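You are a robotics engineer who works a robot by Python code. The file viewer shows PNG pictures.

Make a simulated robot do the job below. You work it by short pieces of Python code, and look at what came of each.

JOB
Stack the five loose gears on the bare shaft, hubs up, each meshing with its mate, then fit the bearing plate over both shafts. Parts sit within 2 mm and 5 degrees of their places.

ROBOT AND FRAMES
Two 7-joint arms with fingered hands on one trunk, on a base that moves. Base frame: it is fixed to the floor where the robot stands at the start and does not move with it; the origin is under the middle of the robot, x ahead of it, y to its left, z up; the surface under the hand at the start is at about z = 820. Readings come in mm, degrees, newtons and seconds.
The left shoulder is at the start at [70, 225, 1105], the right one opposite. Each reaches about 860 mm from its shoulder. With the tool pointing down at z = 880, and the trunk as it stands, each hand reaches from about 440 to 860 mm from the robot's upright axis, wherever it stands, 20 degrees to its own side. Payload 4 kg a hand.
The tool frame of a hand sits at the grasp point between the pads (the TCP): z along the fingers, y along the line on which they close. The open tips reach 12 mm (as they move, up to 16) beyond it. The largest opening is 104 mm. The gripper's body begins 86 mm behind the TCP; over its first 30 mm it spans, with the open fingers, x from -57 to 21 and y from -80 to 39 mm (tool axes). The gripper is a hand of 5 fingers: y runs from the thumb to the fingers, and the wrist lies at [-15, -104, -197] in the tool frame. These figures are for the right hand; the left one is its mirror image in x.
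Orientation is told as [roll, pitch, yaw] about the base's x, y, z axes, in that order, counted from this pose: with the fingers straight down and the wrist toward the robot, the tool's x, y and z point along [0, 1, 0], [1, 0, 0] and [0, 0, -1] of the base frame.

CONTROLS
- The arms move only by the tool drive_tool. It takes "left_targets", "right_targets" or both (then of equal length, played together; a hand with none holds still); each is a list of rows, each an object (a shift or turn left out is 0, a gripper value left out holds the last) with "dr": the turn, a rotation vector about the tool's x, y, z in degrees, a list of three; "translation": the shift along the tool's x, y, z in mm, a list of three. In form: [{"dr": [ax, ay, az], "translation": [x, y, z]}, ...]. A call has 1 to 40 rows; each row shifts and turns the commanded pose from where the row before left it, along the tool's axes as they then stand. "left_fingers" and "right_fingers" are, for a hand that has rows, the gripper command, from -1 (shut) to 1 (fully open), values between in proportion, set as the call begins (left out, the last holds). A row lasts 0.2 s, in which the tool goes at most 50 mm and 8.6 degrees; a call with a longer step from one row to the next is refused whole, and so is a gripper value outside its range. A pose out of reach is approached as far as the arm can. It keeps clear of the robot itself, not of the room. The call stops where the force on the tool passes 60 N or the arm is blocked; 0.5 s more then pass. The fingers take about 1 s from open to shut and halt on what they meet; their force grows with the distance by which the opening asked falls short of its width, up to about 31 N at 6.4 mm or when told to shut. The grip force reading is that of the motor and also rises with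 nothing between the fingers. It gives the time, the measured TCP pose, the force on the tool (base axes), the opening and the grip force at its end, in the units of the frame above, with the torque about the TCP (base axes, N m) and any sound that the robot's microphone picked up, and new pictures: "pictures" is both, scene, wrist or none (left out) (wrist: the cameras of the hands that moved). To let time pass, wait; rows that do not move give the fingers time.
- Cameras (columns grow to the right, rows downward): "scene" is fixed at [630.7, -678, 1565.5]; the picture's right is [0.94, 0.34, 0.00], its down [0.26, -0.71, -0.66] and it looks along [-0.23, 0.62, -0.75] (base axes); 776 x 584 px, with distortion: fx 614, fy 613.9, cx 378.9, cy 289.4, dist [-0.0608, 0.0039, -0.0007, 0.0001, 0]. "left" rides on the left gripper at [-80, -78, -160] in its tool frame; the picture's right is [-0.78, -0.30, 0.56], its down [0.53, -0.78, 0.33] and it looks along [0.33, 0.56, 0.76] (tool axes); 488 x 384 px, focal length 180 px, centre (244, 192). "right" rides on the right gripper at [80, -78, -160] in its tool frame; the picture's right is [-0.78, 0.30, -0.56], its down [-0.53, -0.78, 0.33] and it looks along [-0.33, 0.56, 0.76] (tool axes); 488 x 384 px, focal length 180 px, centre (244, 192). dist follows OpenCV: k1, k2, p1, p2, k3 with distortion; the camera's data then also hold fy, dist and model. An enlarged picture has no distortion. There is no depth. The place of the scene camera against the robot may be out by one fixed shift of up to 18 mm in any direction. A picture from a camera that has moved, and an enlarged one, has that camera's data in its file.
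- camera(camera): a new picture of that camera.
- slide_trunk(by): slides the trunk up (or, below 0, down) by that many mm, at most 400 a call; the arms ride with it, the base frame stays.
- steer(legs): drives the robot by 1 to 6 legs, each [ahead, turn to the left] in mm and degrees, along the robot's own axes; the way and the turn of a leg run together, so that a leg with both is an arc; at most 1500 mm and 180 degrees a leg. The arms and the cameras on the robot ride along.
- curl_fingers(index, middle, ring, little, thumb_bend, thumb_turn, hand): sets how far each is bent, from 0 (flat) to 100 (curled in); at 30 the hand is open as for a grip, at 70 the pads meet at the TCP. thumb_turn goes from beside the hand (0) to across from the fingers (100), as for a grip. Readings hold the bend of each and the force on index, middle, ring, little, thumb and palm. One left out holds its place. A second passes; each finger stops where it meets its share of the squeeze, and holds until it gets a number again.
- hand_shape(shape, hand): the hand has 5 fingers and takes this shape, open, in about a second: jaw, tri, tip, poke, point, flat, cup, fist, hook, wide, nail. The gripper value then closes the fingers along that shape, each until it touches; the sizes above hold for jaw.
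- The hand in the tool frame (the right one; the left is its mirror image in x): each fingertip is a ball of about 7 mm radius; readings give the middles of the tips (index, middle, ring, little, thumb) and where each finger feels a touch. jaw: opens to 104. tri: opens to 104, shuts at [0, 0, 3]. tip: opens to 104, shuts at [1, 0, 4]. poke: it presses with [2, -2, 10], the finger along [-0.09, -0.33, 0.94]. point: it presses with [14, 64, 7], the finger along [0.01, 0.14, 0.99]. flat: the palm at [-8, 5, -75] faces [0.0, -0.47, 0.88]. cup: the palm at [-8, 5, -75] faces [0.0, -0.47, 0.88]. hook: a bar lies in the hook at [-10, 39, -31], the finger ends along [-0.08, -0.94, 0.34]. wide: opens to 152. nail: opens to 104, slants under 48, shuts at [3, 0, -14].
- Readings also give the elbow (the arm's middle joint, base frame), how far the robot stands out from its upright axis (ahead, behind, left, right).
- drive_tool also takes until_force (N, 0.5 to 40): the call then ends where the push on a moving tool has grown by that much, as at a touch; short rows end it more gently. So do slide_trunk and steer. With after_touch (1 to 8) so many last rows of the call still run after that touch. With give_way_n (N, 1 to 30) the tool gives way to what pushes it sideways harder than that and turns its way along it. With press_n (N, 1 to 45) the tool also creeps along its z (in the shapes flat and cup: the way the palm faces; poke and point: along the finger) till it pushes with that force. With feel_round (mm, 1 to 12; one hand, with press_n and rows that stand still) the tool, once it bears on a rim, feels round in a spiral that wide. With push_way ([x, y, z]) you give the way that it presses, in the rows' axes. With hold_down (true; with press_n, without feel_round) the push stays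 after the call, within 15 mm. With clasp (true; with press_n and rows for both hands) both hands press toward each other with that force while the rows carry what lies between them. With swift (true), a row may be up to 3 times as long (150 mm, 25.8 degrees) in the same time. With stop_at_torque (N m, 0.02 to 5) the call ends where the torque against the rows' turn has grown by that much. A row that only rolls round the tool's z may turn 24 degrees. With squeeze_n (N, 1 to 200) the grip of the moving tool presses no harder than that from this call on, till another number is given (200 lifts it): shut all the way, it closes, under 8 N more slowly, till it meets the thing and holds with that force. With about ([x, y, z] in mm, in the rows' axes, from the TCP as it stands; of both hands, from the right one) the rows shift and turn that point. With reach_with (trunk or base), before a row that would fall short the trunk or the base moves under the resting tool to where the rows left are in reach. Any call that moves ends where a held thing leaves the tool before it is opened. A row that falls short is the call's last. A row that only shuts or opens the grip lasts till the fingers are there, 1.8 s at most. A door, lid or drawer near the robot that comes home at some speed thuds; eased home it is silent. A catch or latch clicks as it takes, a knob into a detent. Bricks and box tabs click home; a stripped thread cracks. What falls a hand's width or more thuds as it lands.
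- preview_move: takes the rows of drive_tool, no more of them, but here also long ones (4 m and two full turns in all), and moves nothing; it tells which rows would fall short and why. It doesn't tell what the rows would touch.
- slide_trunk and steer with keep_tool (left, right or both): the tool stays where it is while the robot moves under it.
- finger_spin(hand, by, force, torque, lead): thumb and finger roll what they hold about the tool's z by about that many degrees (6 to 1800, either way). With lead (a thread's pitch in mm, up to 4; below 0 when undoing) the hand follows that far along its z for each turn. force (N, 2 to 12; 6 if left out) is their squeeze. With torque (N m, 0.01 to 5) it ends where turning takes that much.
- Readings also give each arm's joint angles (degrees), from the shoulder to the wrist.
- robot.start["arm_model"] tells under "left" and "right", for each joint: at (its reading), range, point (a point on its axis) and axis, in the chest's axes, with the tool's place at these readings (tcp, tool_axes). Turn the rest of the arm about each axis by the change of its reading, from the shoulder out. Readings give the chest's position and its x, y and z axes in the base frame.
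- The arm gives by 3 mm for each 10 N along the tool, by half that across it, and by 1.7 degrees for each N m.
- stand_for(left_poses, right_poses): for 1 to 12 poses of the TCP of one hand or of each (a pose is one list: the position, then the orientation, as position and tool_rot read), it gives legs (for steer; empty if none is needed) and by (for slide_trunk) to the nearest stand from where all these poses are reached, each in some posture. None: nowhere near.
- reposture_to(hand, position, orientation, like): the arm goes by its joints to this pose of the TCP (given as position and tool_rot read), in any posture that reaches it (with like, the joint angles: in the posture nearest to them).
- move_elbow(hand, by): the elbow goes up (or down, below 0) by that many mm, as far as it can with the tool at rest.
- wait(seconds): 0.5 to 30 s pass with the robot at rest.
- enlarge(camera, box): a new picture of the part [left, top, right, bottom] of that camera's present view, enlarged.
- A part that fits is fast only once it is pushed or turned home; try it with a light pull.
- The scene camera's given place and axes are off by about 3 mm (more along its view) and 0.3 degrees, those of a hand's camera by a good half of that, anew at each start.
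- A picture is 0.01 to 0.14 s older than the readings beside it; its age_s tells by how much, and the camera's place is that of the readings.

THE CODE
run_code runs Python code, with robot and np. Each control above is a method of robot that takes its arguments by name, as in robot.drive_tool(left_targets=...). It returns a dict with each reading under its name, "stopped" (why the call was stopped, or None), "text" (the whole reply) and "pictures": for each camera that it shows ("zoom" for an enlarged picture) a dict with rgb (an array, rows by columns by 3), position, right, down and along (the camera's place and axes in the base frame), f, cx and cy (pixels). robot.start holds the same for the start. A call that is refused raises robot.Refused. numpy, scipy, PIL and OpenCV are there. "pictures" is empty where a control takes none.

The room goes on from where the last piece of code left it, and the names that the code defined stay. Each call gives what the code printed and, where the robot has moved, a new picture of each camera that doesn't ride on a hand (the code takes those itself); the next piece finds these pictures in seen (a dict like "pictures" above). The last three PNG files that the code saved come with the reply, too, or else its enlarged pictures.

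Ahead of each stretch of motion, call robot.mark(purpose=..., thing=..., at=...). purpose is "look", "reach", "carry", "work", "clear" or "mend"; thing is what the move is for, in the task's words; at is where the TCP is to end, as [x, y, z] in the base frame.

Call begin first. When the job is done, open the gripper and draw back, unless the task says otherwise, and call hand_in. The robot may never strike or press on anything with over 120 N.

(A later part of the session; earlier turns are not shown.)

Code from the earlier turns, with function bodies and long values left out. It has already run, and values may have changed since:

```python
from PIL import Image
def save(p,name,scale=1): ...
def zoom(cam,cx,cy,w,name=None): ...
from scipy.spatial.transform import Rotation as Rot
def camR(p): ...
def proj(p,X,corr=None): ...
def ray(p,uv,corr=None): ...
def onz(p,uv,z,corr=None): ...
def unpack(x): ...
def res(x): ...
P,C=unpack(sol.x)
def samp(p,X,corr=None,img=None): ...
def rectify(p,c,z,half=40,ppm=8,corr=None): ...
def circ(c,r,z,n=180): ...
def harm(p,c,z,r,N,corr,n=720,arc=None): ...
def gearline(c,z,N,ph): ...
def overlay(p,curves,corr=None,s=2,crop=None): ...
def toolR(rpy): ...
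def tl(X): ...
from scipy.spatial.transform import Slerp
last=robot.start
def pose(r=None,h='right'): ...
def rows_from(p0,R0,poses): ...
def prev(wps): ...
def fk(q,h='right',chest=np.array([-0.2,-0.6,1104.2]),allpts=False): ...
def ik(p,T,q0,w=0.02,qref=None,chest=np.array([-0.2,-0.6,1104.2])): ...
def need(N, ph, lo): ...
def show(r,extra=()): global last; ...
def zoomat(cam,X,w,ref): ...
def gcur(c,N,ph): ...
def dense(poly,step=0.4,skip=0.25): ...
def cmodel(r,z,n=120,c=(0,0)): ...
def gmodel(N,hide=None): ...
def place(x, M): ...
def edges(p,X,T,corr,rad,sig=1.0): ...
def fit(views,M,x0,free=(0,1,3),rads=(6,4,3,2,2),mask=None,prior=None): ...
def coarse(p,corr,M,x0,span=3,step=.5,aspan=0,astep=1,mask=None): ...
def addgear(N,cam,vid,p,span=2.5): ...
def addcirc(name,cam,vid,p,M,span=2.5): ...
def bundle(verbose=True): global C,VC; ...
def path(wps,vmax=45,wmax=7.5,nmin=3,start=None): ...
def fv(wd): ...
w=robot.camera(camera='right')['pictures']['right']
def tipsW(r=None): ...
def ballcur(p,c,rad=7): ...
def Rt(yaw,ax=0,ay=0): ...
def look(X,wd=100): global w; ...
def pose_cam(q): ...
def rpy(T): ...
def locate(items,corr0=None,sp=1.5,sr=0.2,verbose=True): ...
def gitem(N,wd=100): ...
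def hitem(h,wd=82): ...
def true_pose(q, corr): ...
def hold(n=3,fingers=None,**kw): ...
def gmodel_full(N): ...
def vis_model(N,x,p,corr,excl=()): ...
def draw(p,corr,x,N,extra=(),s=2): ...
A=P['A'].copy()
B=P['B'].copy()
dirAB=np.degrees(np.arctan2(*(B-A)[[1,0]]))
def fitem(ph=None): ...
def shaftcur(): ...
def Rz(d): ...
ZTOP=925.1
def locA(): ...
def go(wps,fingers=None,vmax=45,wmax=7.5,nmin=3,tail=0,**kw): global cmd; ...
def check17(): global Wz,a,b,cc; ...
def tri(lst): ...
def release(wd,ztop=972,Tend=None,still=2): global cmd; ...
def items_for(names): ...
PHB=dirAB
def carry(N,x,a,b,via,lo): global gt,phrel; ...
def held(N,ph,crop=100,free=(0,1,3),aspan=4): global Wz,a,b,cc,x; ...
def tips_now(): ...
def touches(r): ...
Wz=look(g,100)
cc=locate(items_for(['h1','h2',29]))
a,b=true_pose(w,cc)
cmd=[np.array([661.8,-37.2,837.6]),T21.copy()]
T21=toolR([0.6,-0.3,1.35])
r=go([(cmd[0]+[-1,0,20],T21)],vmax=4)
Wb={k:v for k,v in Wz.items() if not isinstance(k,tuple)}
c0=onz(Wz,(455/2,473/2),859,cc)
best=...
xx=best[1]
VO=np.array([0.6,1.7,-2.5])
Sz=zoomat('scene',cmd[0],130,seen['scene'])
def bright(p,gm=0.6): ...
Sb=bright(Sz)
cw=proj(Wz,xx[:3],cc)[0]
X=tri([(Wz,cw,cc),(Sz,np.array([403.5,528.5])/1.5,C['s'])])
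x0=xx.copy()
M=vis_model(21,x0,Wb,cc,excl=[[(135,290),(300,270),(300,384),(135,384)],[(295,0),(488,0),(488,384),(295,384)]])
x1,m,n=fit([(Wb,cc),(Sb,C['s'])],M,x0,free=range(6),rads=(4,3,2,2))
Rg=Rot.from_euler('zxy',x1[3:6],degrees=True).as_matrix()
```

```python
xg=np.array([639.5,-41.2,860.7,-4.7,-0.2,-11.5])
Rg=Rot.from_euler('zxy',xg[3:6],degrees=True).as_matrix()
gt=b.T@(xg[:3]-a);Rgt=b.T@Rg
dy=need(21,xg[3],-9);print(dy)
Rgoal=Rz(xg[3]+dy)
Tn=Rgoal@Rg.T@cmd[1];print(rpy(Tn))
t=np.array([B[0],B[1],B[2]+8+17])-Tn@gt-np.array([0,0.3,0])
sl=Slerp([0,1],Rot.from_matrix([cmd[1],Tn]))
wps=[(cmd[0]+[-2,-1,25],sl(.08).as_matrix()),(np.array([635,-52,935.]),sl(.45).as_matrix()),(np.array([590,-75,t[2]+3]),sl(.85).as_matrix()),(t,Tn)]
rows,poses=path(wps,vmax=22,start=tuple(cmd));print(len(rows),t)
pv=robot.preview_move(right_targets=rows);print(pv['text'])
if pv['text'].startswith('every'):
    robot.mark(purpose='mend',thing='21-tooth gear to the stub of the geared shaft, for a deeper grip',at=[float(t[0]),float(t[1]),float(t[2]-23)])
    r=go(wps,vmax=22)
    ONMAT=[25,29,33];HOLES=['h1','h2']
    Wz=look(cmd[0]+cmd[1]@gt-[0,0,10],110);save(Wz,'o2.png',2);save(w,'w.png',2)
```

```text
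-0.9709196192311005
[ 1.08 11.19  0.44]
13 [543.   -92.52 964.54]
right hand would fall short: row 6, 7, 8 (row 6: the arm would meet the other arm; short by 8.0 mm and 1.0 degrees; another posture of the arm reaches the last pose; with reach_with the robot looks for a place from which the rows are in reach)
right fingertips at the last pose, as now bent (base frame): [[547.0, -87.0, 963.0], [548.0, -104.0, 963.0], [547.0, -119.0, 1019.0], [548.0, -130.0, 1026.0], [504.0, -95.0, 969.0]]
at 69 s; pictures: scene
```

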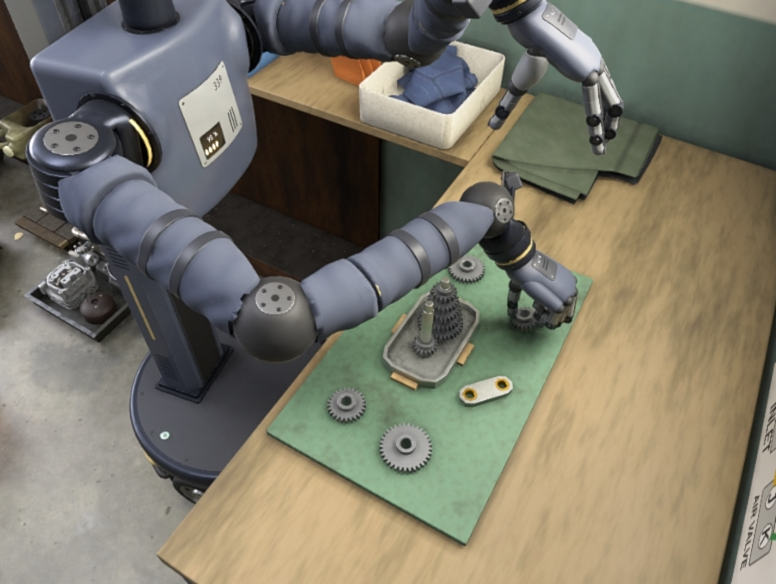

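```python
pl,Tl=pose(last,'left')
lrows,lposes=path([(pl+[-10,190,15],Tl)],vmax=42,start=(pl,Tl));print(len(lrows))
wps=[(cmd[0]+[-2,-1,25],sl(.08).as_matrix()),(np.array([640,-52,930.]),sl(.4).as_matrix()),(np.array([592,-76,t[2]+3]),sl(.85).as_matrix()),(t,Tn)]
rows,poses=path(wps,vmax=20,start=tuple(cmd));print(len(rows))
lrows=lrows+[{'translation':[0,0,0]}]*(len(rows)-len(lrows))
pv=robot.preview_move(right_targets=rows,left_targets=lrows);print(pv['text'])
if pv['text'].startswith('every'):
    robot.mark(purpose='mend',thing='21-tooth gear to the stub of the geared shaft, for a deeper grip',at=[float(t[0]),float(t[1]),float(t[2]-23)])
    r=go(wps,vmax=20,left_targets=lrows);print(r['left_position'])
    ONMAT=[25,29,33];HOLES=['h1','h2']
    Wz=look(cmd[0]+cmd[1]@gt-[0,0,10],110);save(Wz,'o2.png',2);save(w,'w.png',2)
```

```text
6
14
every row is in reach
left fingertips at the last pose, as now bent (base frame): [[656.0, 130.0, 1194.0], [657.0, 147.0, 1193.0], [658.0, 164.0, 1197.0], [655.0, 179.0, 1216.0], [539.0, 136.0, 1195.0]]
right fingertips at the last pose, as now bent (base frame): [[547.0, -86.0, 963.0], [548.0, -104.0, 963.0], [547.0, -119.0, 1019.0], [547.0, -130.0, 1026.0], [503.0, -95.0, 969.0]]
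t 72.5 stopped None
  position [543.1, -92.6, 964.2]
  tool_rot [1.2, 10.8, 0.5]
  force [0.2, -0.1, -0.6]
  wrist_torque [-0.03, -0.04, -0.01]
  width 30.1
  grasp_force 6.7
  finger forces [3.4, 3.2, 0.0, 0.0, 6.4, 0.0]
  fingertips [[5.1, 3.9, 1.5], [-11.3, 6.0, -0.4], [-25.4, -6.9, -54.9], [-36.3, -8.4, -61.5], [-2.0, -39.3, 2.6]]
  joint angles [88.0, 33.3, -75.7, 103.6, 67.4, -92.4, 66.9]
  > left joints allow a turn about the tool's z of: [100.0, -90.0]
  > right joints allow a turn about the tool's z of: [120.0, -140.0]
   ['right_touch: [[5.1, -0.4, 2.8], [-12.4, -0.2, 1.9], -, -, [-1.5, -35.2, 2.3]]']
[598.6, 136.3, 1193.7]
at 72 s; pictures: scene, o2.png, w.png
```

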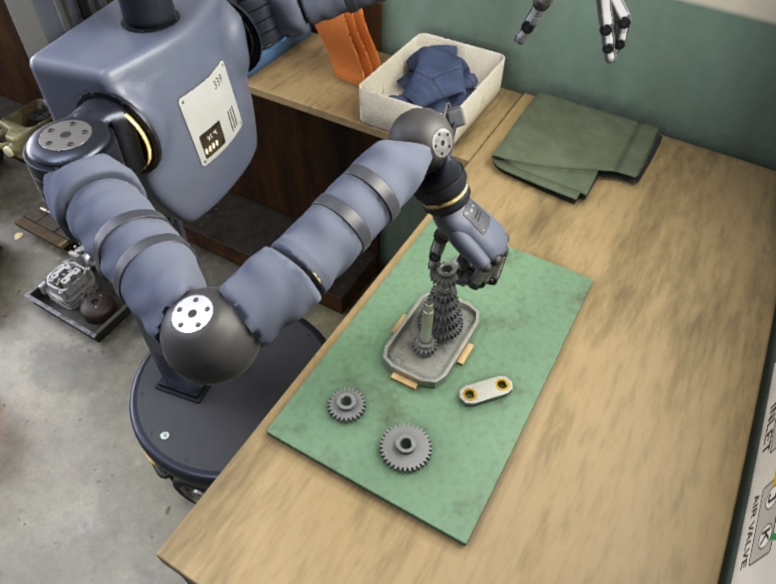

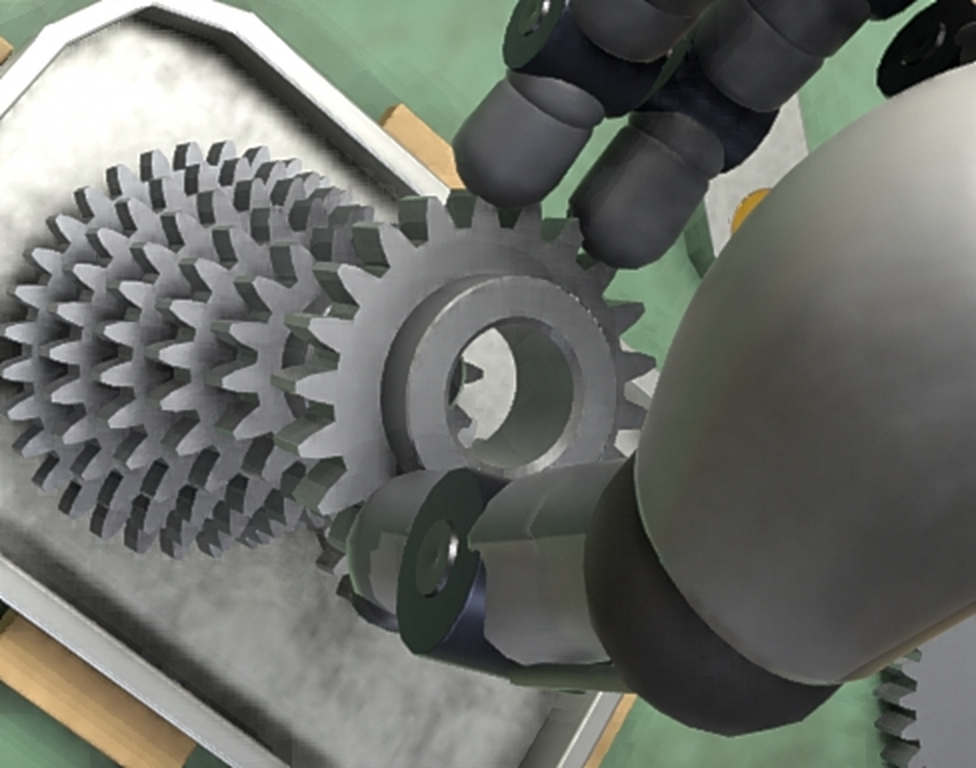

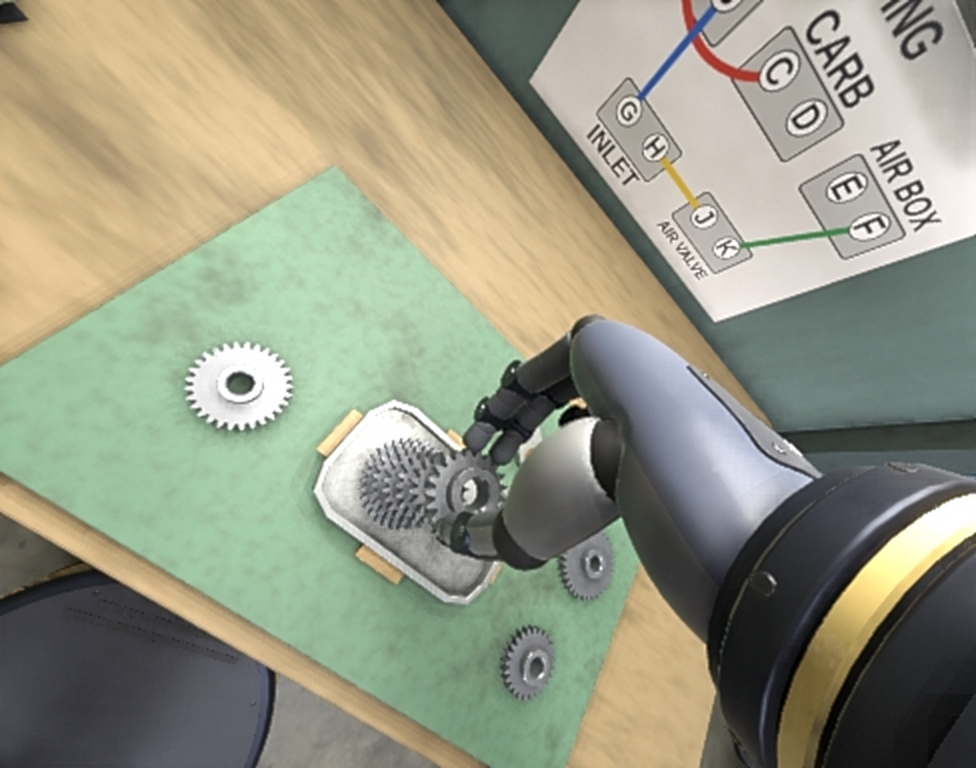

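```python
cc=locate(items_for([25,29,33]));a,b=true_pose(w,cc);print(a,rpy(b),'cmd',cmd[0])
def eul(Rm): return Rot.from_matrix(Rm).as_euler('zxy',degrees=True)
x0=np.r_[a+b@gt,eul(b@Rgt)];print(x0)
Wb=bright(Wz,.7);Sz=zoomat('scene',x0[:3],130,seen['scene']);Sb=bright(Sz)
M=vis_model(21,x0,Wb,cc,excl=[[(170,235),(330,228),(330,384),(170,384)],[(320,0),(488,0),(488,384),(320,384)]])
x1,m,n=fit([(Wb,cc)],M,coarse(Wb,cc,M,x0,span=1.5),free=range(6),rads=(4,3,2,2));print('wrist',x1,m,n)
Ms=vis_model(21,x0,Sb,C['s'])
x2,m,n=fit([(Sb,C['s'])],Ms,coarse(Sb,C['s'],Ms,x1,span=2.5),free=(0,1,3,4,5),rads=(4,3,2,2));print('scene',x2,m,n)
X=tri([(Wz,proj(Wz,x1[:3],cc)[0],cc),(Sz,proj(Sz,x2[:3],C['s'])[0],C['s'])]);print('tri',X,'B',B)
save(draw(Sb,C['s'],x2,21,[circ(B,5,B[2])],s=1.5),'o2.png');save(draw(Wb,cc,x1,21,[gearline(B,ZTOP-68,33,dirAB)]),'o1.png')
```

```text
off [0.56 1.07 0.   0.26] 0.13 433
  off [0.1  0.08 0.   0.19] 0.25 497
  off [0.46 1.62 0.   0.15] 0.16 431
  corr [-0.46  0.08  0.86] [ 0.01 -0.08 -0.03] res [-0.02 -0.57 -0.18 -0.05  0.3   0.75]
[542.47 -92.64 963.65] [ 1.16 10.86  0.43] cmd [543.   -92.52 964.54]
[522.43 -96.37 972.3   -5.65   0.15  -0.08]
wrist [522.81 -96.71 971.02  -5.43   0.44  -1.45] 0.23986415657282092 241
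scene [521.44 -96.39 971.02  -5.15  -0.53  -1.71] 0.15335597470996062 285
tri [522.13 -96.63 971.46] B [523.01 -95.94 948.3 ]
at 72 s; pictures: o2.png, o1.png
```

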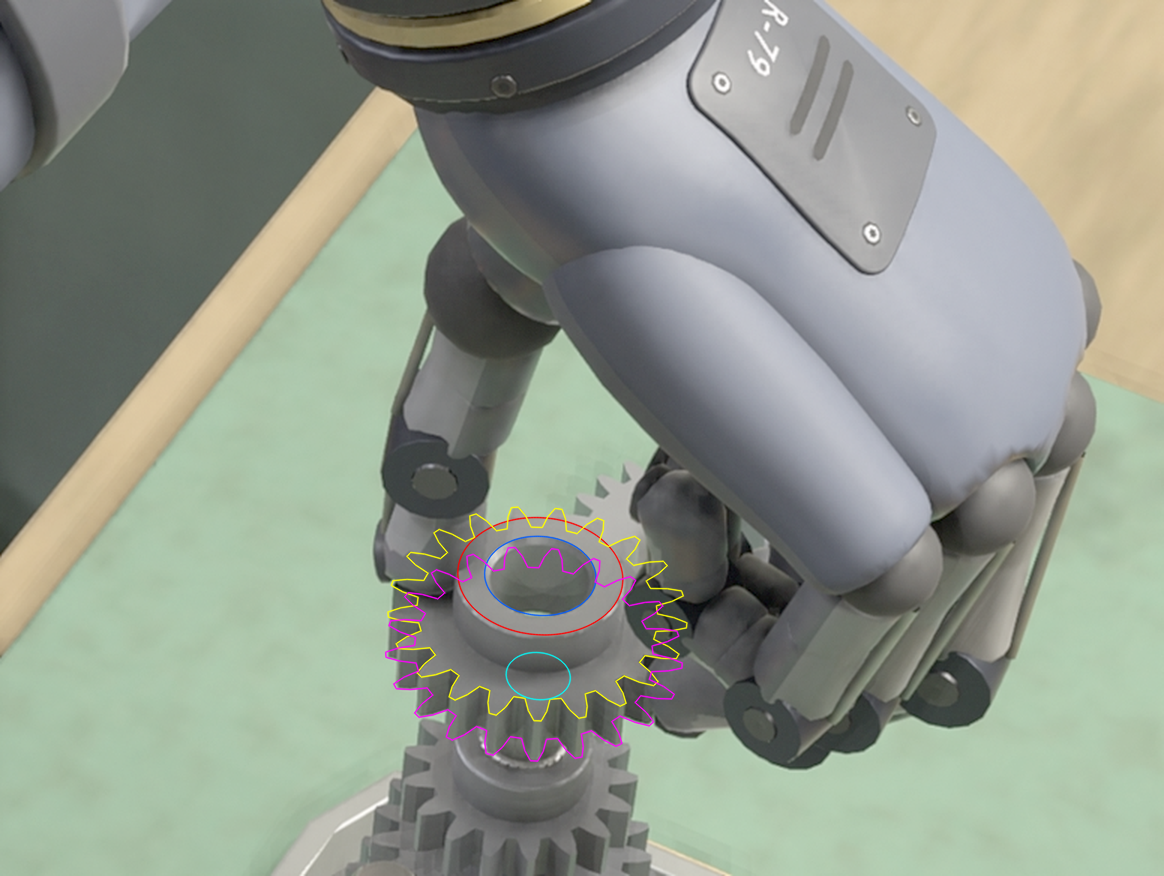

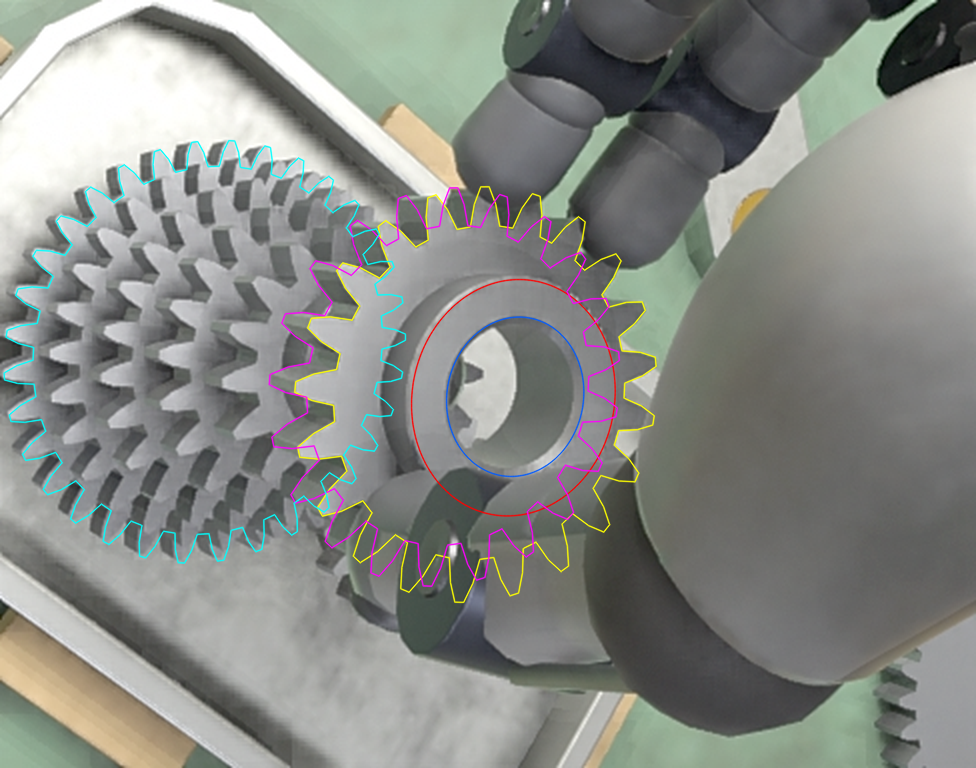

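```python
gt=b.T@(X-a)
Tn=Rot.from_euler('y',1.2,degrees=True).as_matrix()@cmd[1]
t=cmd[0]+cmd[1]@gt-Tn@gt+[0.7,0.6,0]
r=go([(t+[0,0,-4],Tn),(t+[0,0,-24],Tn)],vmax=4,until_force=3)
Wz=look(cmd[0]+cmd[1]@gt-[0,0,10],110)
Sz=zoomat('scene',[B[0],B[1],950],130,seen['scene']);Sb=bright(Sz)
x0=np.array([B[0],B[1],950.1,-5.4,0,0]);Ms=vis_model(21,x0,Sb,C['s'])
x2,m,n=fit([(Sb,C['s'])],Ms,coarse(Sb,C['s'],Ms,x0,span=2.5),free=(0,1,3,4,5),rads=(4,3,2,2));print('scene',x2,m,n)
save(Sb,'o2.png',1.5);save(Wz,'o1.png',2)
```

```text
t 74.9 stopped stopped in row 8 (right hand): the force on the tool changed by as much as was asked; the commanded pose now lies on the row's line, as far along as the tool got
  position [544.1, -90.7, 940.2]
  tool_rot [1.2, 12.6, 0.5]
  force [-0.2, -1.7, 1.5]
  wrist_torque [0.01, -0.01, 0.03]
  width 30.1
  grasp_force 6.7
  finger forces [3.4, 3.3, 0.0, 0.0, 6.9, 0.0]
  fingertips [[5.1, 3.9, 1.5], [-11.3, 6.0, -0.4], [-25.4, -6.9, -54.9], [-36.3, -8.4, -61.5], [-2.0, -39.3, 2.6]]
  joint angles [85.8, 32.9, -76.6, 102.5, 66.6, -91.1, 66.5]
  > right joints allow a turn about the tool's z of: [120.0, -140.0]
  > stopped in row 8 (right hand): the force on the tool changed by as much as was asked; the commanded pose now lies on the row's line, as far along as the tool got
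   ['right_touch: [[5.1, -0.1, 1.9], [-11.9, 0.2, 2.6], -, -, [-2.1, -34.8, 1.7]]']
  !! stopped, cmd [543.53 -91.92 940.2 ]
scene [522.32 -94.92 950.1   -5.17  -0.31   0.04] 0.1664264398055897 293
at 75 s; pictures: scene, o2.png, o1.png
```

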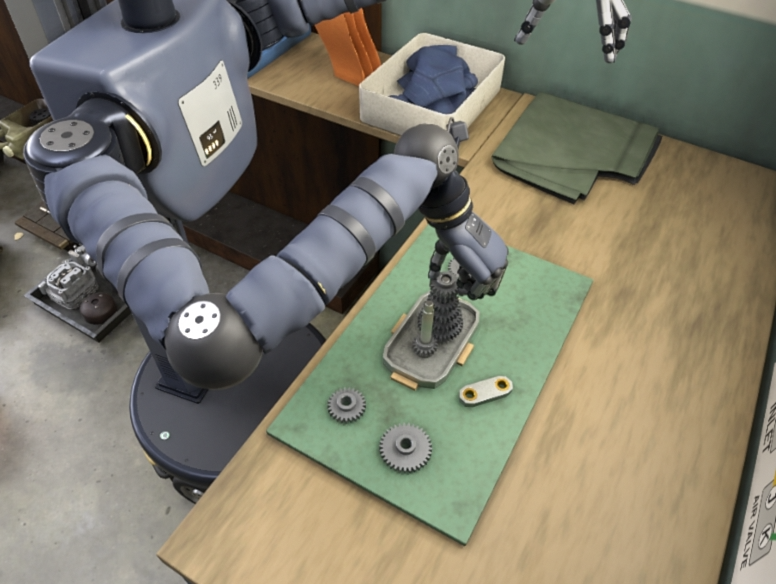

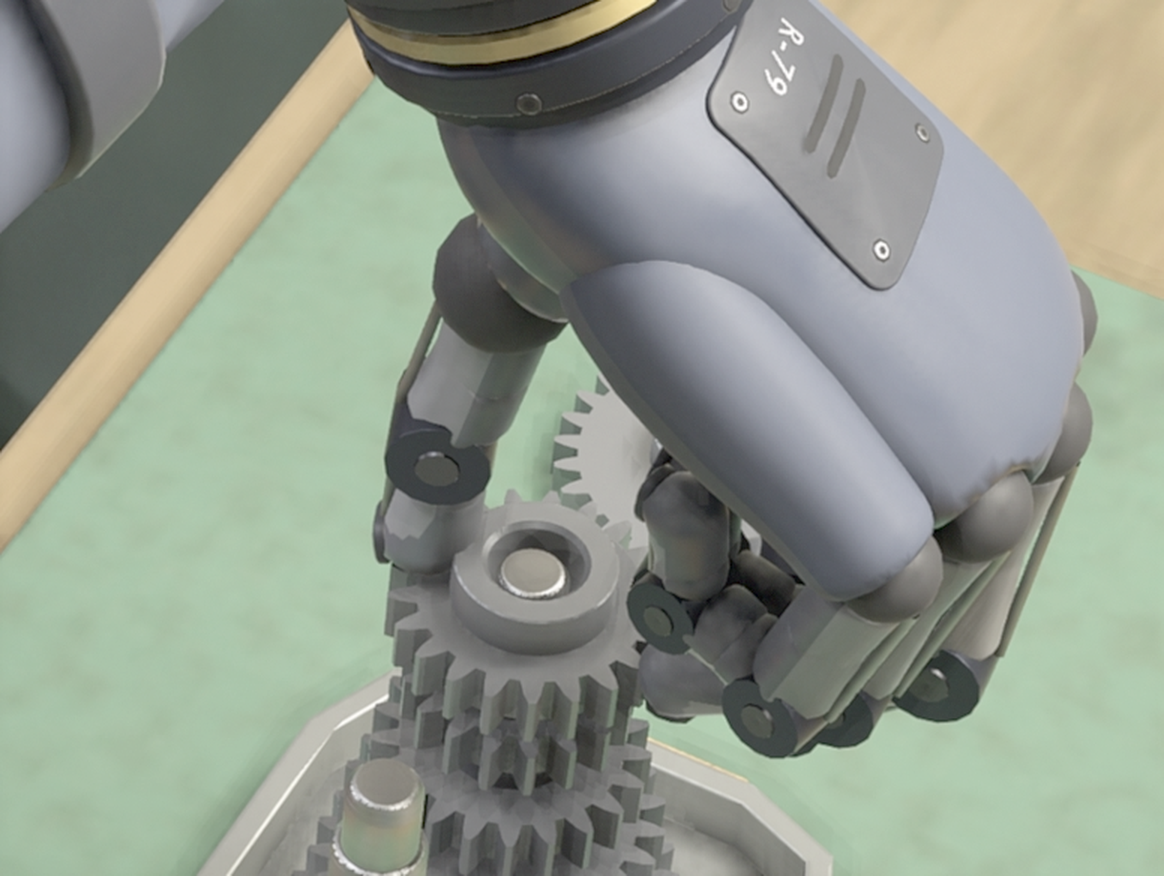

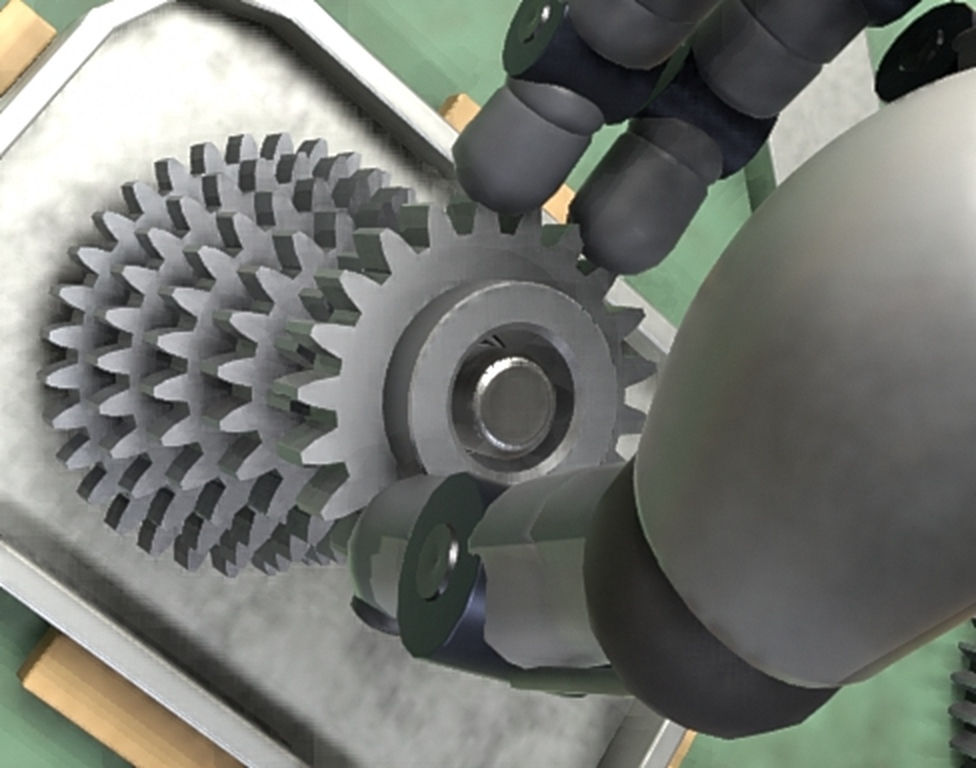

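```python
gc=np.array([522.6,-95.3,950.1])
T21=Rt(-10,0,0)
t=gc-T21@np.array([0.5,0.3,-11.5])-np.array([0,0.3,0])
robot.mark(purpose='mend',thing='21-tooth gear, grip on the middle of its rim',at=[float(v) for v in t])
sl=Slerp([0,1],Rot.from_matrix([cmd[1],T21]))
wps=[(cmd[0]+[-13,-1,2.0],sl(.2).as_matrix()),(t+[1,0,2],sl(.8).as_matrix()),(t,T21)]
rows,poses=path(wps,vmax=10,wmax=4,start=tuple(cmd))
for p_,R_ in poses: print((p_+R_@np.array([0,-42.5,3])-gc+[0,0,2.5]),(p_+R_@np.array([8,41,4])-gc+[0,0,2.5]))
rows=[{'translation':[0,0,0]}]+rows
r=robot.drive_tool(right_targets=rows,right_fingers=fv(68),squeeze_n=14);show(r,('shape',));cmd=[t.copy(),T21.copy()]
gt=np.array([0.5,0.3,-11.5]);ONMAT=[25,29,33];HOLES=['h1','h2']
Wz=look(gc,100);cc=locate(items_for([25,29,'h2']));a,b=true_pose(w,cc);print(a,rpy(b))
Wb=bright(Wz,.7);x0=np.r_[gc,-5.2,0,0];M=vis_model(21,x0,Wb,cc)
x,m,n=fit([(Wb,cc)],M,coarse(Wb,cc,M,x0,span=2,aspan=3),rads=(3,2,2));print(x,m,n,'in tool',b.T@(x[:3]-a))
save(draw(Wb,cc,x,21),'o1.png')
```

```text
[-26.34   3.26  -0.78] [ 55.26  11.09 -18.6 ]
[-33.96   3.62  -0.89] [ 48.27   9.45 -16.46]
[-38.36   3.92  -3.28] [ 44.7    6.22 -14.8 ]
[-40.92   4.52  -6.68] [ 42.69   2.58 -13.27]
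[-41.99   5.87  -9.83] [ 41.7    0.81 -12.7 ]
[-42.24   6.64 -12.  ] [ 41.38   0.02 -13.  ]
t 77.5 stopped None
  position [522.9, -94.8, 939.7]
  tool_rot [0.2, -0.2, -10.0]
  force [-0.2, -0.4, 0.3]
  wrist_torque [0.01, 0.01, 0.01]
  width 68.4
  grasp_force 0.0
  finger forces [0.0, 0.1, 0.0, 0.0, 0.0, 0.0]
  fingertips [[9.0, 40.8, 3.5], [-7.8, 41.2, 3.5], [-25.4, -6.9, -54.9], [-36.3, -8.4, -61.5], [-0.5, -43.0, 2.9]]
  joint angles [85.3, 34.1, -79.8, 116.3, 52.3, -97.7, 86.5]
  shape tri
  > right joints allow a turn about the tool's z of: [100.0, -230.0]
  off [ 1.59 -0.98  0.    0.24] 0.11 434
  off [ 1.35 -0.9   0.    0.25] 0.25 497
  off [ 1.29 -0.84  0.    0.  ] 0.14 31
  corr [-1.33  0.81  0.16] [ 0.02  0.02 -0.03] res [-0.23  0.35  0.08  0.22  0.03 -0.55]
[522.78 -94.81 939.3 ] [ 0.3  -0.19 -9.98]
[523.33 -95.02 950.1   -5.41   0.     0.  ] 0.20086064741185933 342 in tool [ -0.05   0.61 -10.79]
at 77 s; pictures: scene, o1.png
```

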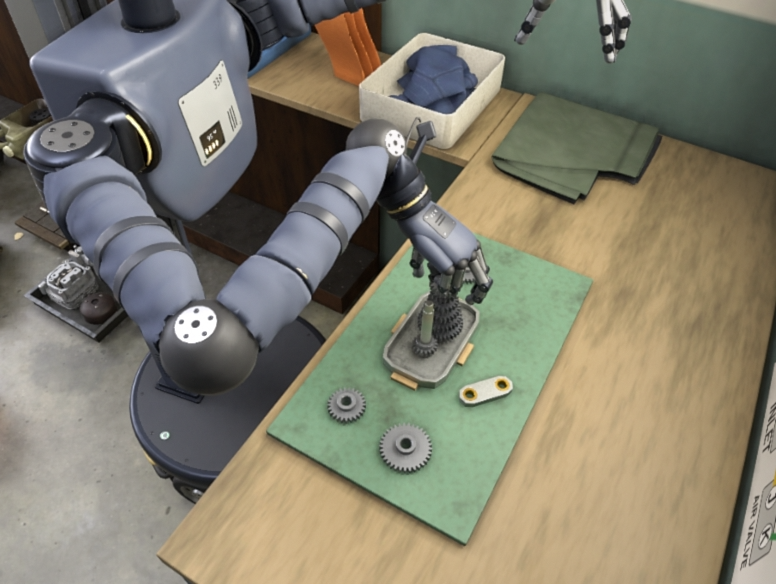

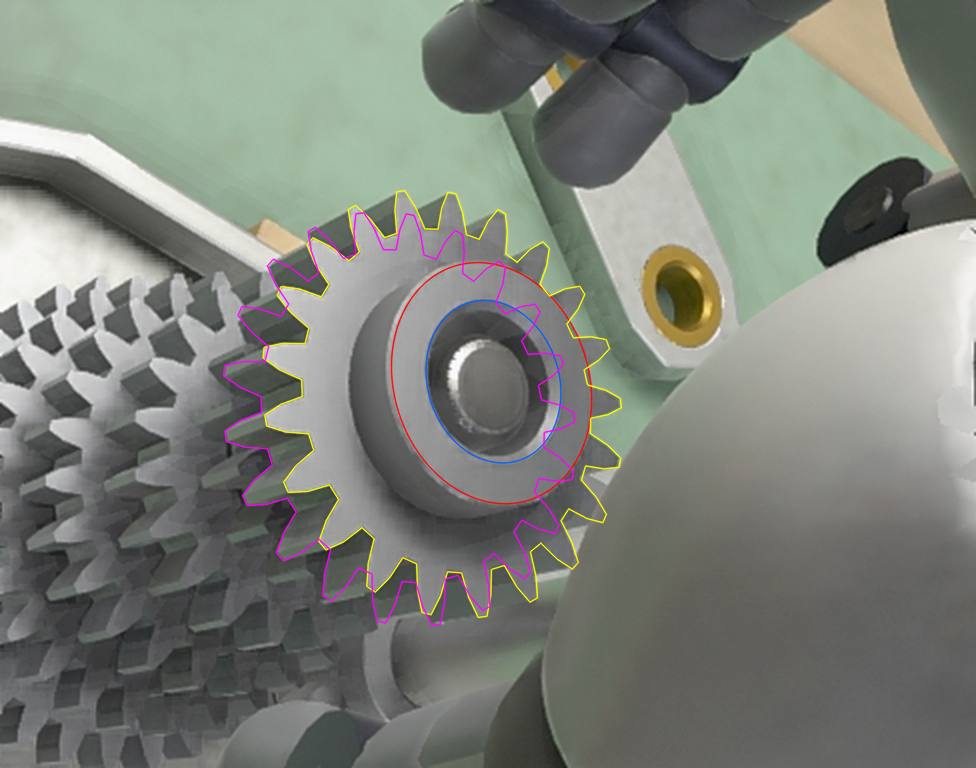

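```python
r=go([(cmd[0]+[0,0,-1],T21)],nmin=1,tail=4,fingers=-1,squeeze_n=14)
gt=np.array([0,0.6,-11.8])
robot.mark(purpose='carry',thing='21-tooth gear to the bare shaft',at=[514,-145,871])
r=go([(cmd[0]+[0,0,12],T21)],vmax=5)
HOLES=[]
def held(N,ph,crop=100,free=(0,1,3),aspan=4,useB=True,span=2):
    global cc,a,b,Wz,x
    Wz=look(cmd[0]+cmd[1]@gt-[0,0,8],crop)
    cc=locate(items_for([n for n in ONMAT if n!=33 and n!=N]+(['B'] if useB else [])+[h for h in HOLES]));a,b=true_pose(w,cc);print('hand',a,rpy(b),'cmd',cmd[0],rpy(cmd[1]))
    Wb=bright(Wz,.7)
    x0=np.r_[a+b@gt,ph,0,0];M=vis_model(N,x0,Wb,cc)
    x,m,n=fit([(Wb,cc)],M,coarse(Wb,cc,M,x0,span=span,aspan=aspan),free=free,rads=(3,2,2))
    print('gear',x,round(m,2),n,'in tool',b.T@(x[:3]-a),'to A',A[:2]-x[:2],'turn',need(N,x[3],-180/N))
    x6,m,n=fit([(Wb,cc)],M,x,free=range(6),rads=(3,2,2,2));print('6dof',x6,round(m,2),n,'in tool',b.T@(x6[:3]-a))
    save(Wb,'o2.png',2);save(draw(Wb,cc,x6,N,shaftcur()[:2]+[gearline(B,ZTOP-68+17*(N-17)/4,50-N,PHB+180+180/(50-N))]),'o1.png')
    return x,x6
x,x6=held(21,-5.4,useB=False)
```

```text
t 78.9 stopped None
  position [524.3, -96.1, 937.0]
  tool_rot [0.2, -0.1, -10.0]
  force [1.0, -0.1, -0.4]
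  wrist_torque [0.04, -0.02, 0.02]
  width 40.8
  grasp_force 12.0
  finger forces [1.6, 0.1, 0.1, 0.1, 0.9, 0.0]
  fingertips [[9.3, 24.8, 3.9], [-9.1, 26.0, 4.0], [-25.4, -6.9, -54.9], [-36.3, -8.4, -61.5], [-0.5, -32.4, 3.0]]
  joint angles [85.2, 34.2, -79.9, 116.3, 52.2, -97.6, 86.4]
  > right joints allow a turn about the tool's z of: [100.0, -230.0]
   ['right_touch: [[7.6, 19.1, 4.0], -, -, -, [0.3, -25.2, 3.0]]']
t 79.9 stopped None
  position [521.5, -96.7, 949.4]
  tool_rot [0.2, -0.1, -9.9]
  force [-0.2, -0.8, -2.2]
  wrist_torque [0.0, 0.0, -0.02]
  width 37.0
  grasp_force 9.6
  finger forces [6.6, 4.8, 0.1, 0.1, 11.7, 0.1]
  fingertips [[9.3, 24.8, 3.9], [-8.2, 23.7, 3.0], [-24.9, -6.2, -62.8], [-35.9, -7.2, -68.7], [-1.1, -26.8, 3.0]]
  joint angles [86.2, 34.0, -78.8, 116.2, 53.6, -98.6, 85.8]
  > right joints allow a turn about the tool's z of: [120.0, -230.0]
   ['right_touch: [[8.8, 20.6, 3.7], [-7.3, 19.6, 3.2], -, -, [1.4, -22.6, 2.9]]']
  off [ 0.08 -0.1   0.    0.26] 0.15 430
  off [-0.45 -1.36  0.    0.2 ] 0.25 497
  corr [0.06 1.04 1.19] [-0.    0.01 -0.03] res [ 0.09  0.06 -0.08 -0.11]
hand [522.6  -95.35 949.45] [ 0.2  -0.03 -9.96] cmd [522.22 -96.04 949.6 ] [  0.   0. -10.]
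gear [524.25 -94.09 961.25  -5.84   0.     0.  ] 0.32 350 in tool [  1.57   1.41 -11.79] to A [ -9.89 -51.11] turn 0.16586231509428195
6dof [524.13 -93.68 961.8   -6.6   -1.48   1.21] 0.23 349 in tool [  1.95   1.22 -12.34]
at 80 s; pictures: scene, o2.png, o1.png
```

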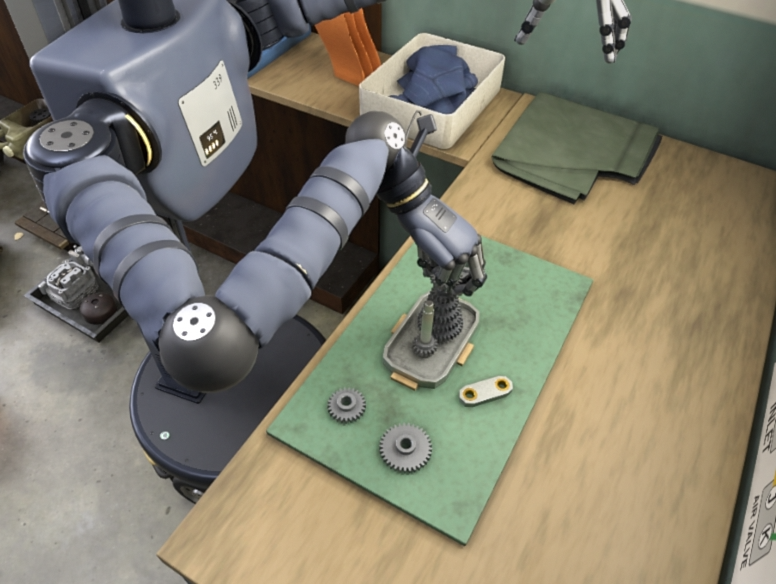

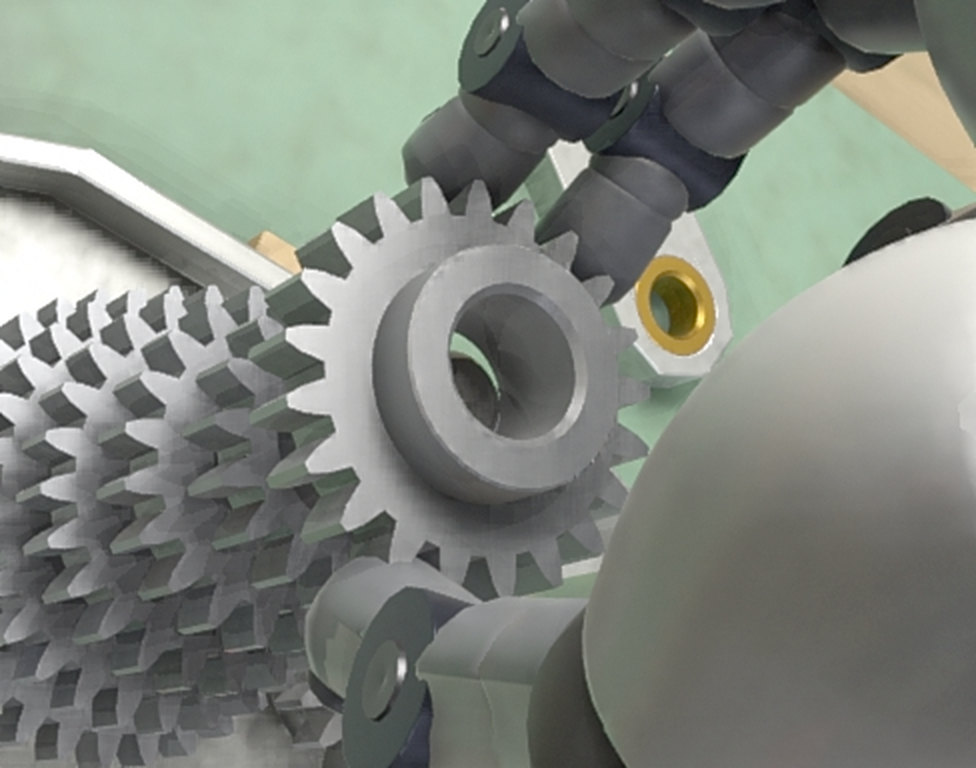

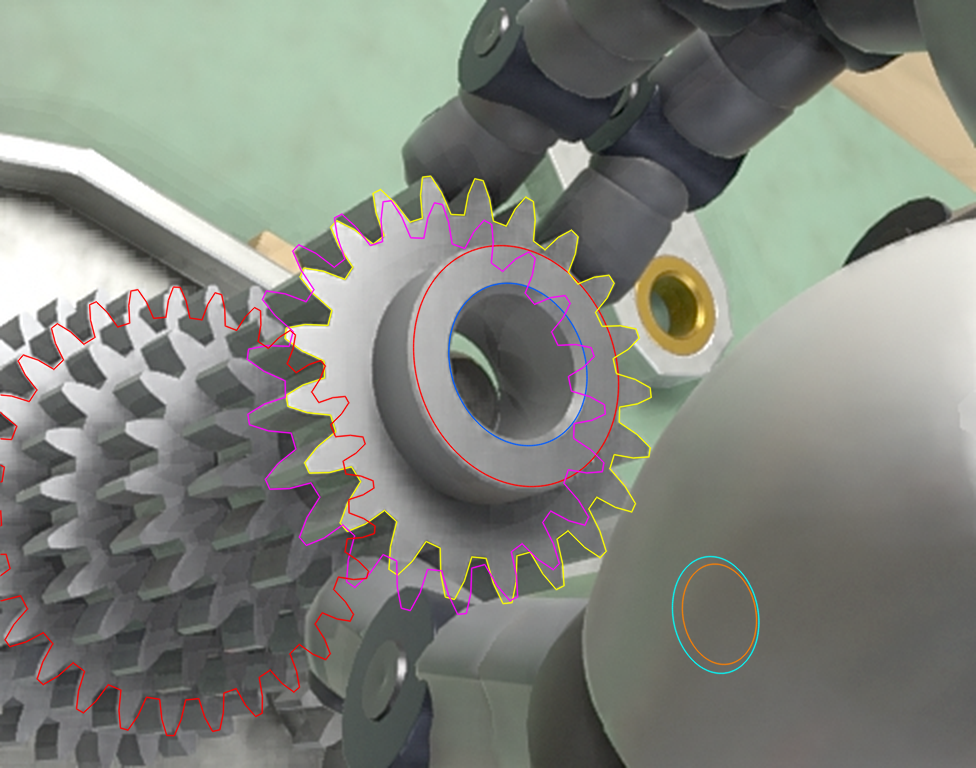

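```python
def aim(N,x6,target,wt=1.0):
    """hand pose (commanded) that puts the held gear level at target with a tooth toward B"""
    global gt
    gt=b.T@(x6[:3]-a)
    Rg=Rot.from_euler('zxy',[x6[3],x6[4]*wt,x6[5]*wt],degrees=True).as_matrix()
    pit=360/N;tooth=dirAB-(PHB-dirAB)*(50-N)/N
    dy=(tooth-x6[3]+pit/2)%pit-pit/2
    D=Rz(x6[3]+dy)@Rg.T
    Tn=D@cmd[1]
    t=cmd[0]+(np.array(target)-x6[:3])+(b@gt-D@b@gt)
    print('turn',dy,'hand',t,rpy(Tn));return t,Tn
t,Tn=aim(21,x6,[A[0],A[1],A[2]+7+17],wt=0.8)
r=go([(cmd[0]+[0,-1,10],cmd[1]),((cmd[0]+t)/2+[0,0,9],Tn),(t,Tn)],vmax=18)
HOLES=['h2']
x,x6=held(21,dirAB)
```

```text
turn 0.927029123219933 hand [ 512.69 -147.33  960.02] [ 1.34 -0.74 -9.09]
t 81.3 stopped None
  position [513.2, -147.5, 960.4]
  tool_rot [1.5, -0.6, -9.1]
  force [0.2, -0.4, -1.6]
  wrist_torque [0.01, -0.04, 0.02]
  width 35.7
  grasp_force 14.4
  finger forces [6.9, 5.6, 0.0, 0.0, 13.8, 0.1]
  fingertips [[9.3, 24.8, 3.9], [-8.1, 24.3, 4.2], [-24.7, -5.0, -66.1], [-36.3, -6.4, -71.2], [-1.0, -26.4, 2.8]]
  joint angles [85.8, 44.6, -76.4, 122.0, 55.6, -95.1, 81.6]
  > right joints allow a turn about the tool's z of: [100.0, -230.0]
   ['right_touch: [[10.2, 21.0, 3.4], [-8.0, 19.5, 4.1], -, -, [1.0, -22.4, 2.7]]']
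  off [-1.34 -0.58  0.    0.2 ] 0.1 435
  off [-1.26 -0.66  0.    0.16] 0.25 497
  off [-1.04 -0.07  0.   -0.17] 0.24 194
  off [-1.37 -0.19  0.    0.  ] 0.48 120
  corr [ 0.48 -0.41  0.25] [-0.15  0.09 -0.1 ] res [-0.05 -0.46 -0.23 -0.23  0.07  0.2   0.29  0.41]
hand [ 512.58 -146.99  959.85] [ 1.68 -0.64 -9.14] cmd [ 512.69 -147.33  960.02] [ 1.34 -0.74 -9.09]
gear [ 513.93 -144.58  972.26   79.99    0.      0.  ] 0.25 344 in tool [  2.96   1.09 -12.32] to A [ 0.44 -0.63] turn 0.057825381419135624
6dof [ 514.13 -144.9   971.79   80.3     1.38    0.1 ] 0.23 346 in tool [  2.67   1.33 -11.86]
at 81 s; pictures: scene, o2.png, o1.png
```

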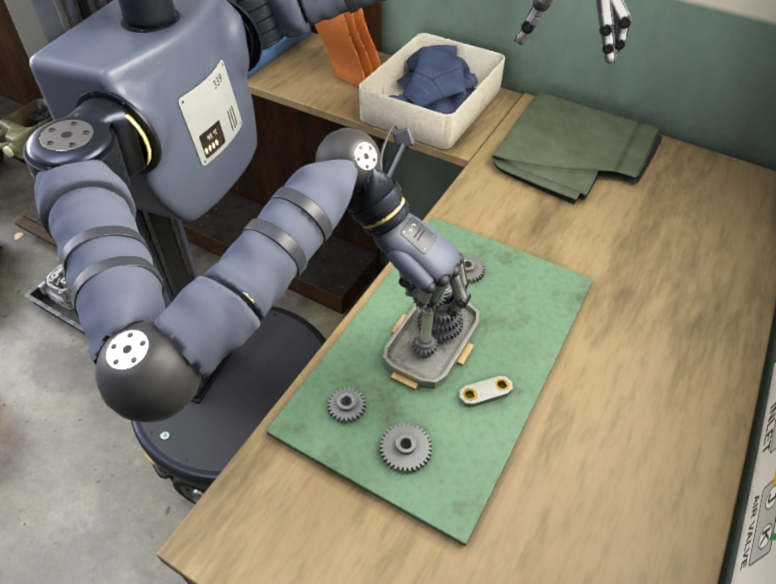

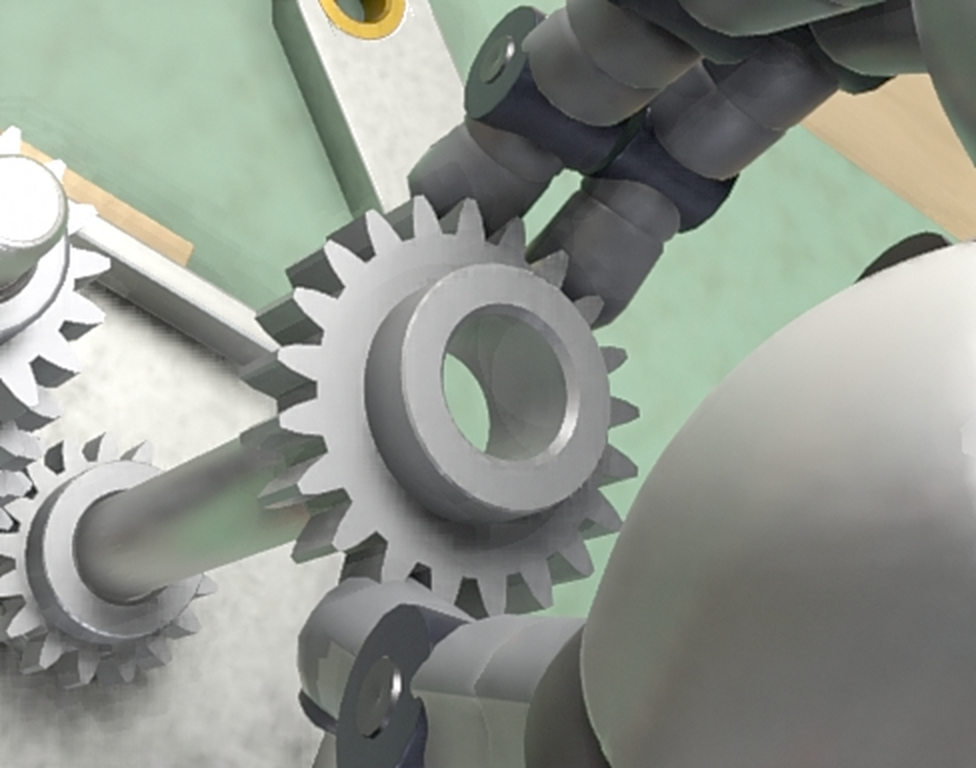

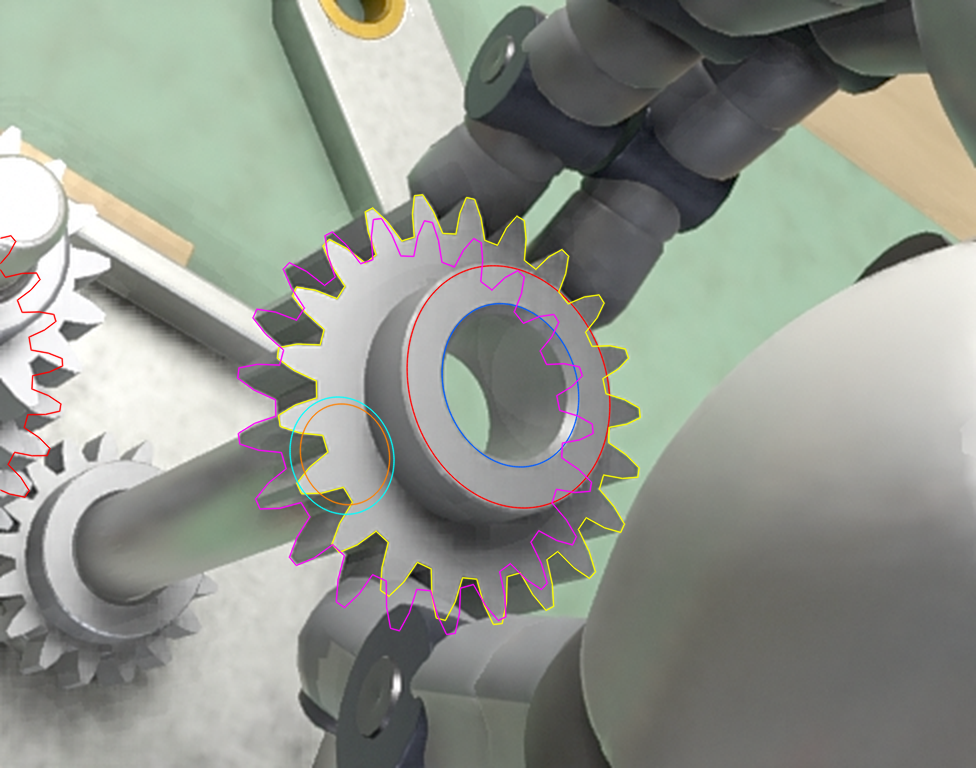

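```python
t,Tn=aim(21,(x+x6)/2,[A[0],A[1]-0.2,(x+x6)[2]/2],wt=1.0)
def down(N,t,Tn,ztop_now,force=5,extra=2.5):
    seat=865.1+17*(N-17)/4;D=ztop_now-seat
    r1,p1=path([(t+[0,0,-4],Tn),(t+[0,0,-(D-12)],Tn)],vmax=6,start=tuple(cmd))
    return go([(t+[0,0,-4],Tn),(t+[0,0,-(D-12)],Tn),(t+[0,0,-(D+extra)],Tn)],vmax=5,until_force=force)
r=down(21,t,Tn,(x+x6)[2]/2)
HOLES=[]
x,x6=held(21,dirAB,crop=90,span=1.5)
```

```text
turn -0.10145681051872657 hand [ 513.03 -148.14  960.05] [ 0.66 -0.9  -9.18]
t 86.2 stopped None
  position [512.4, -146.6, 869.1]
  tool_rot [0.9, -0.8, -9.2]
  force [0.0, -1.9, 1.6]
  wrist_torque [-0.04, 0.01, -0.02]
  width 35.1
  grasp_force 14.3
  finger forces [7.5, 6.4, 0.0, 0.0, 15.1, 0.1]
  fingertips [[9.3, 24.8, 3.9], [-8.1, 24.3, 4.2], [-24.7, -5.0, -66.1], [-36.3, -6.4, -71.2], [-1.0, -26.4, 2.8]]
  joint angles [76.5, 45.1, -83.5, 121.9, 42.6, -88.1, 85.4]
  > right joints allow a turn about the tool's z of: [90.0, -240.0]
   ['right_touch: [[9.1, 21.2, 4.2], [-7.5, 20.2, 4.4], -, -, [-0.7, -23.0, 3.5]]']
  off [-0.27 -0.2   0.    0.27] 0.18 428
  off [-0.8  -1.15  0.    0.27] 0.26 336
  off [-0.51 -0.1   0.   -0.09] 0.26 180
  corr [-0.39  0.21  0.65] [-0.18  0.01 -0.14] res [ 0.32 -0.23  0.02 -0.45 -0.18  0.5 ]
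hand [ 512.85 -147.14  869.27] [ 1.15 -1.02 -9.18] cmd [ 513.03 -148.14  867.63] [ 0.66 -0.9  -9.18]
gear [ 514.51 -145.12  881.43   80.92    0.      0.  ] 0.2 279 in tool [  2.5    1.52 -12.09] to A [-0.14 -0.08] turn -0.873616178352961
6dof [ 514.62 -145.28  881.14   80.97    0.15   -0.09] 0.24 279 in tool [  2.36   1.66 -11.8 ]
at 86 s; pictures: scene, o2.png, o1.png
```

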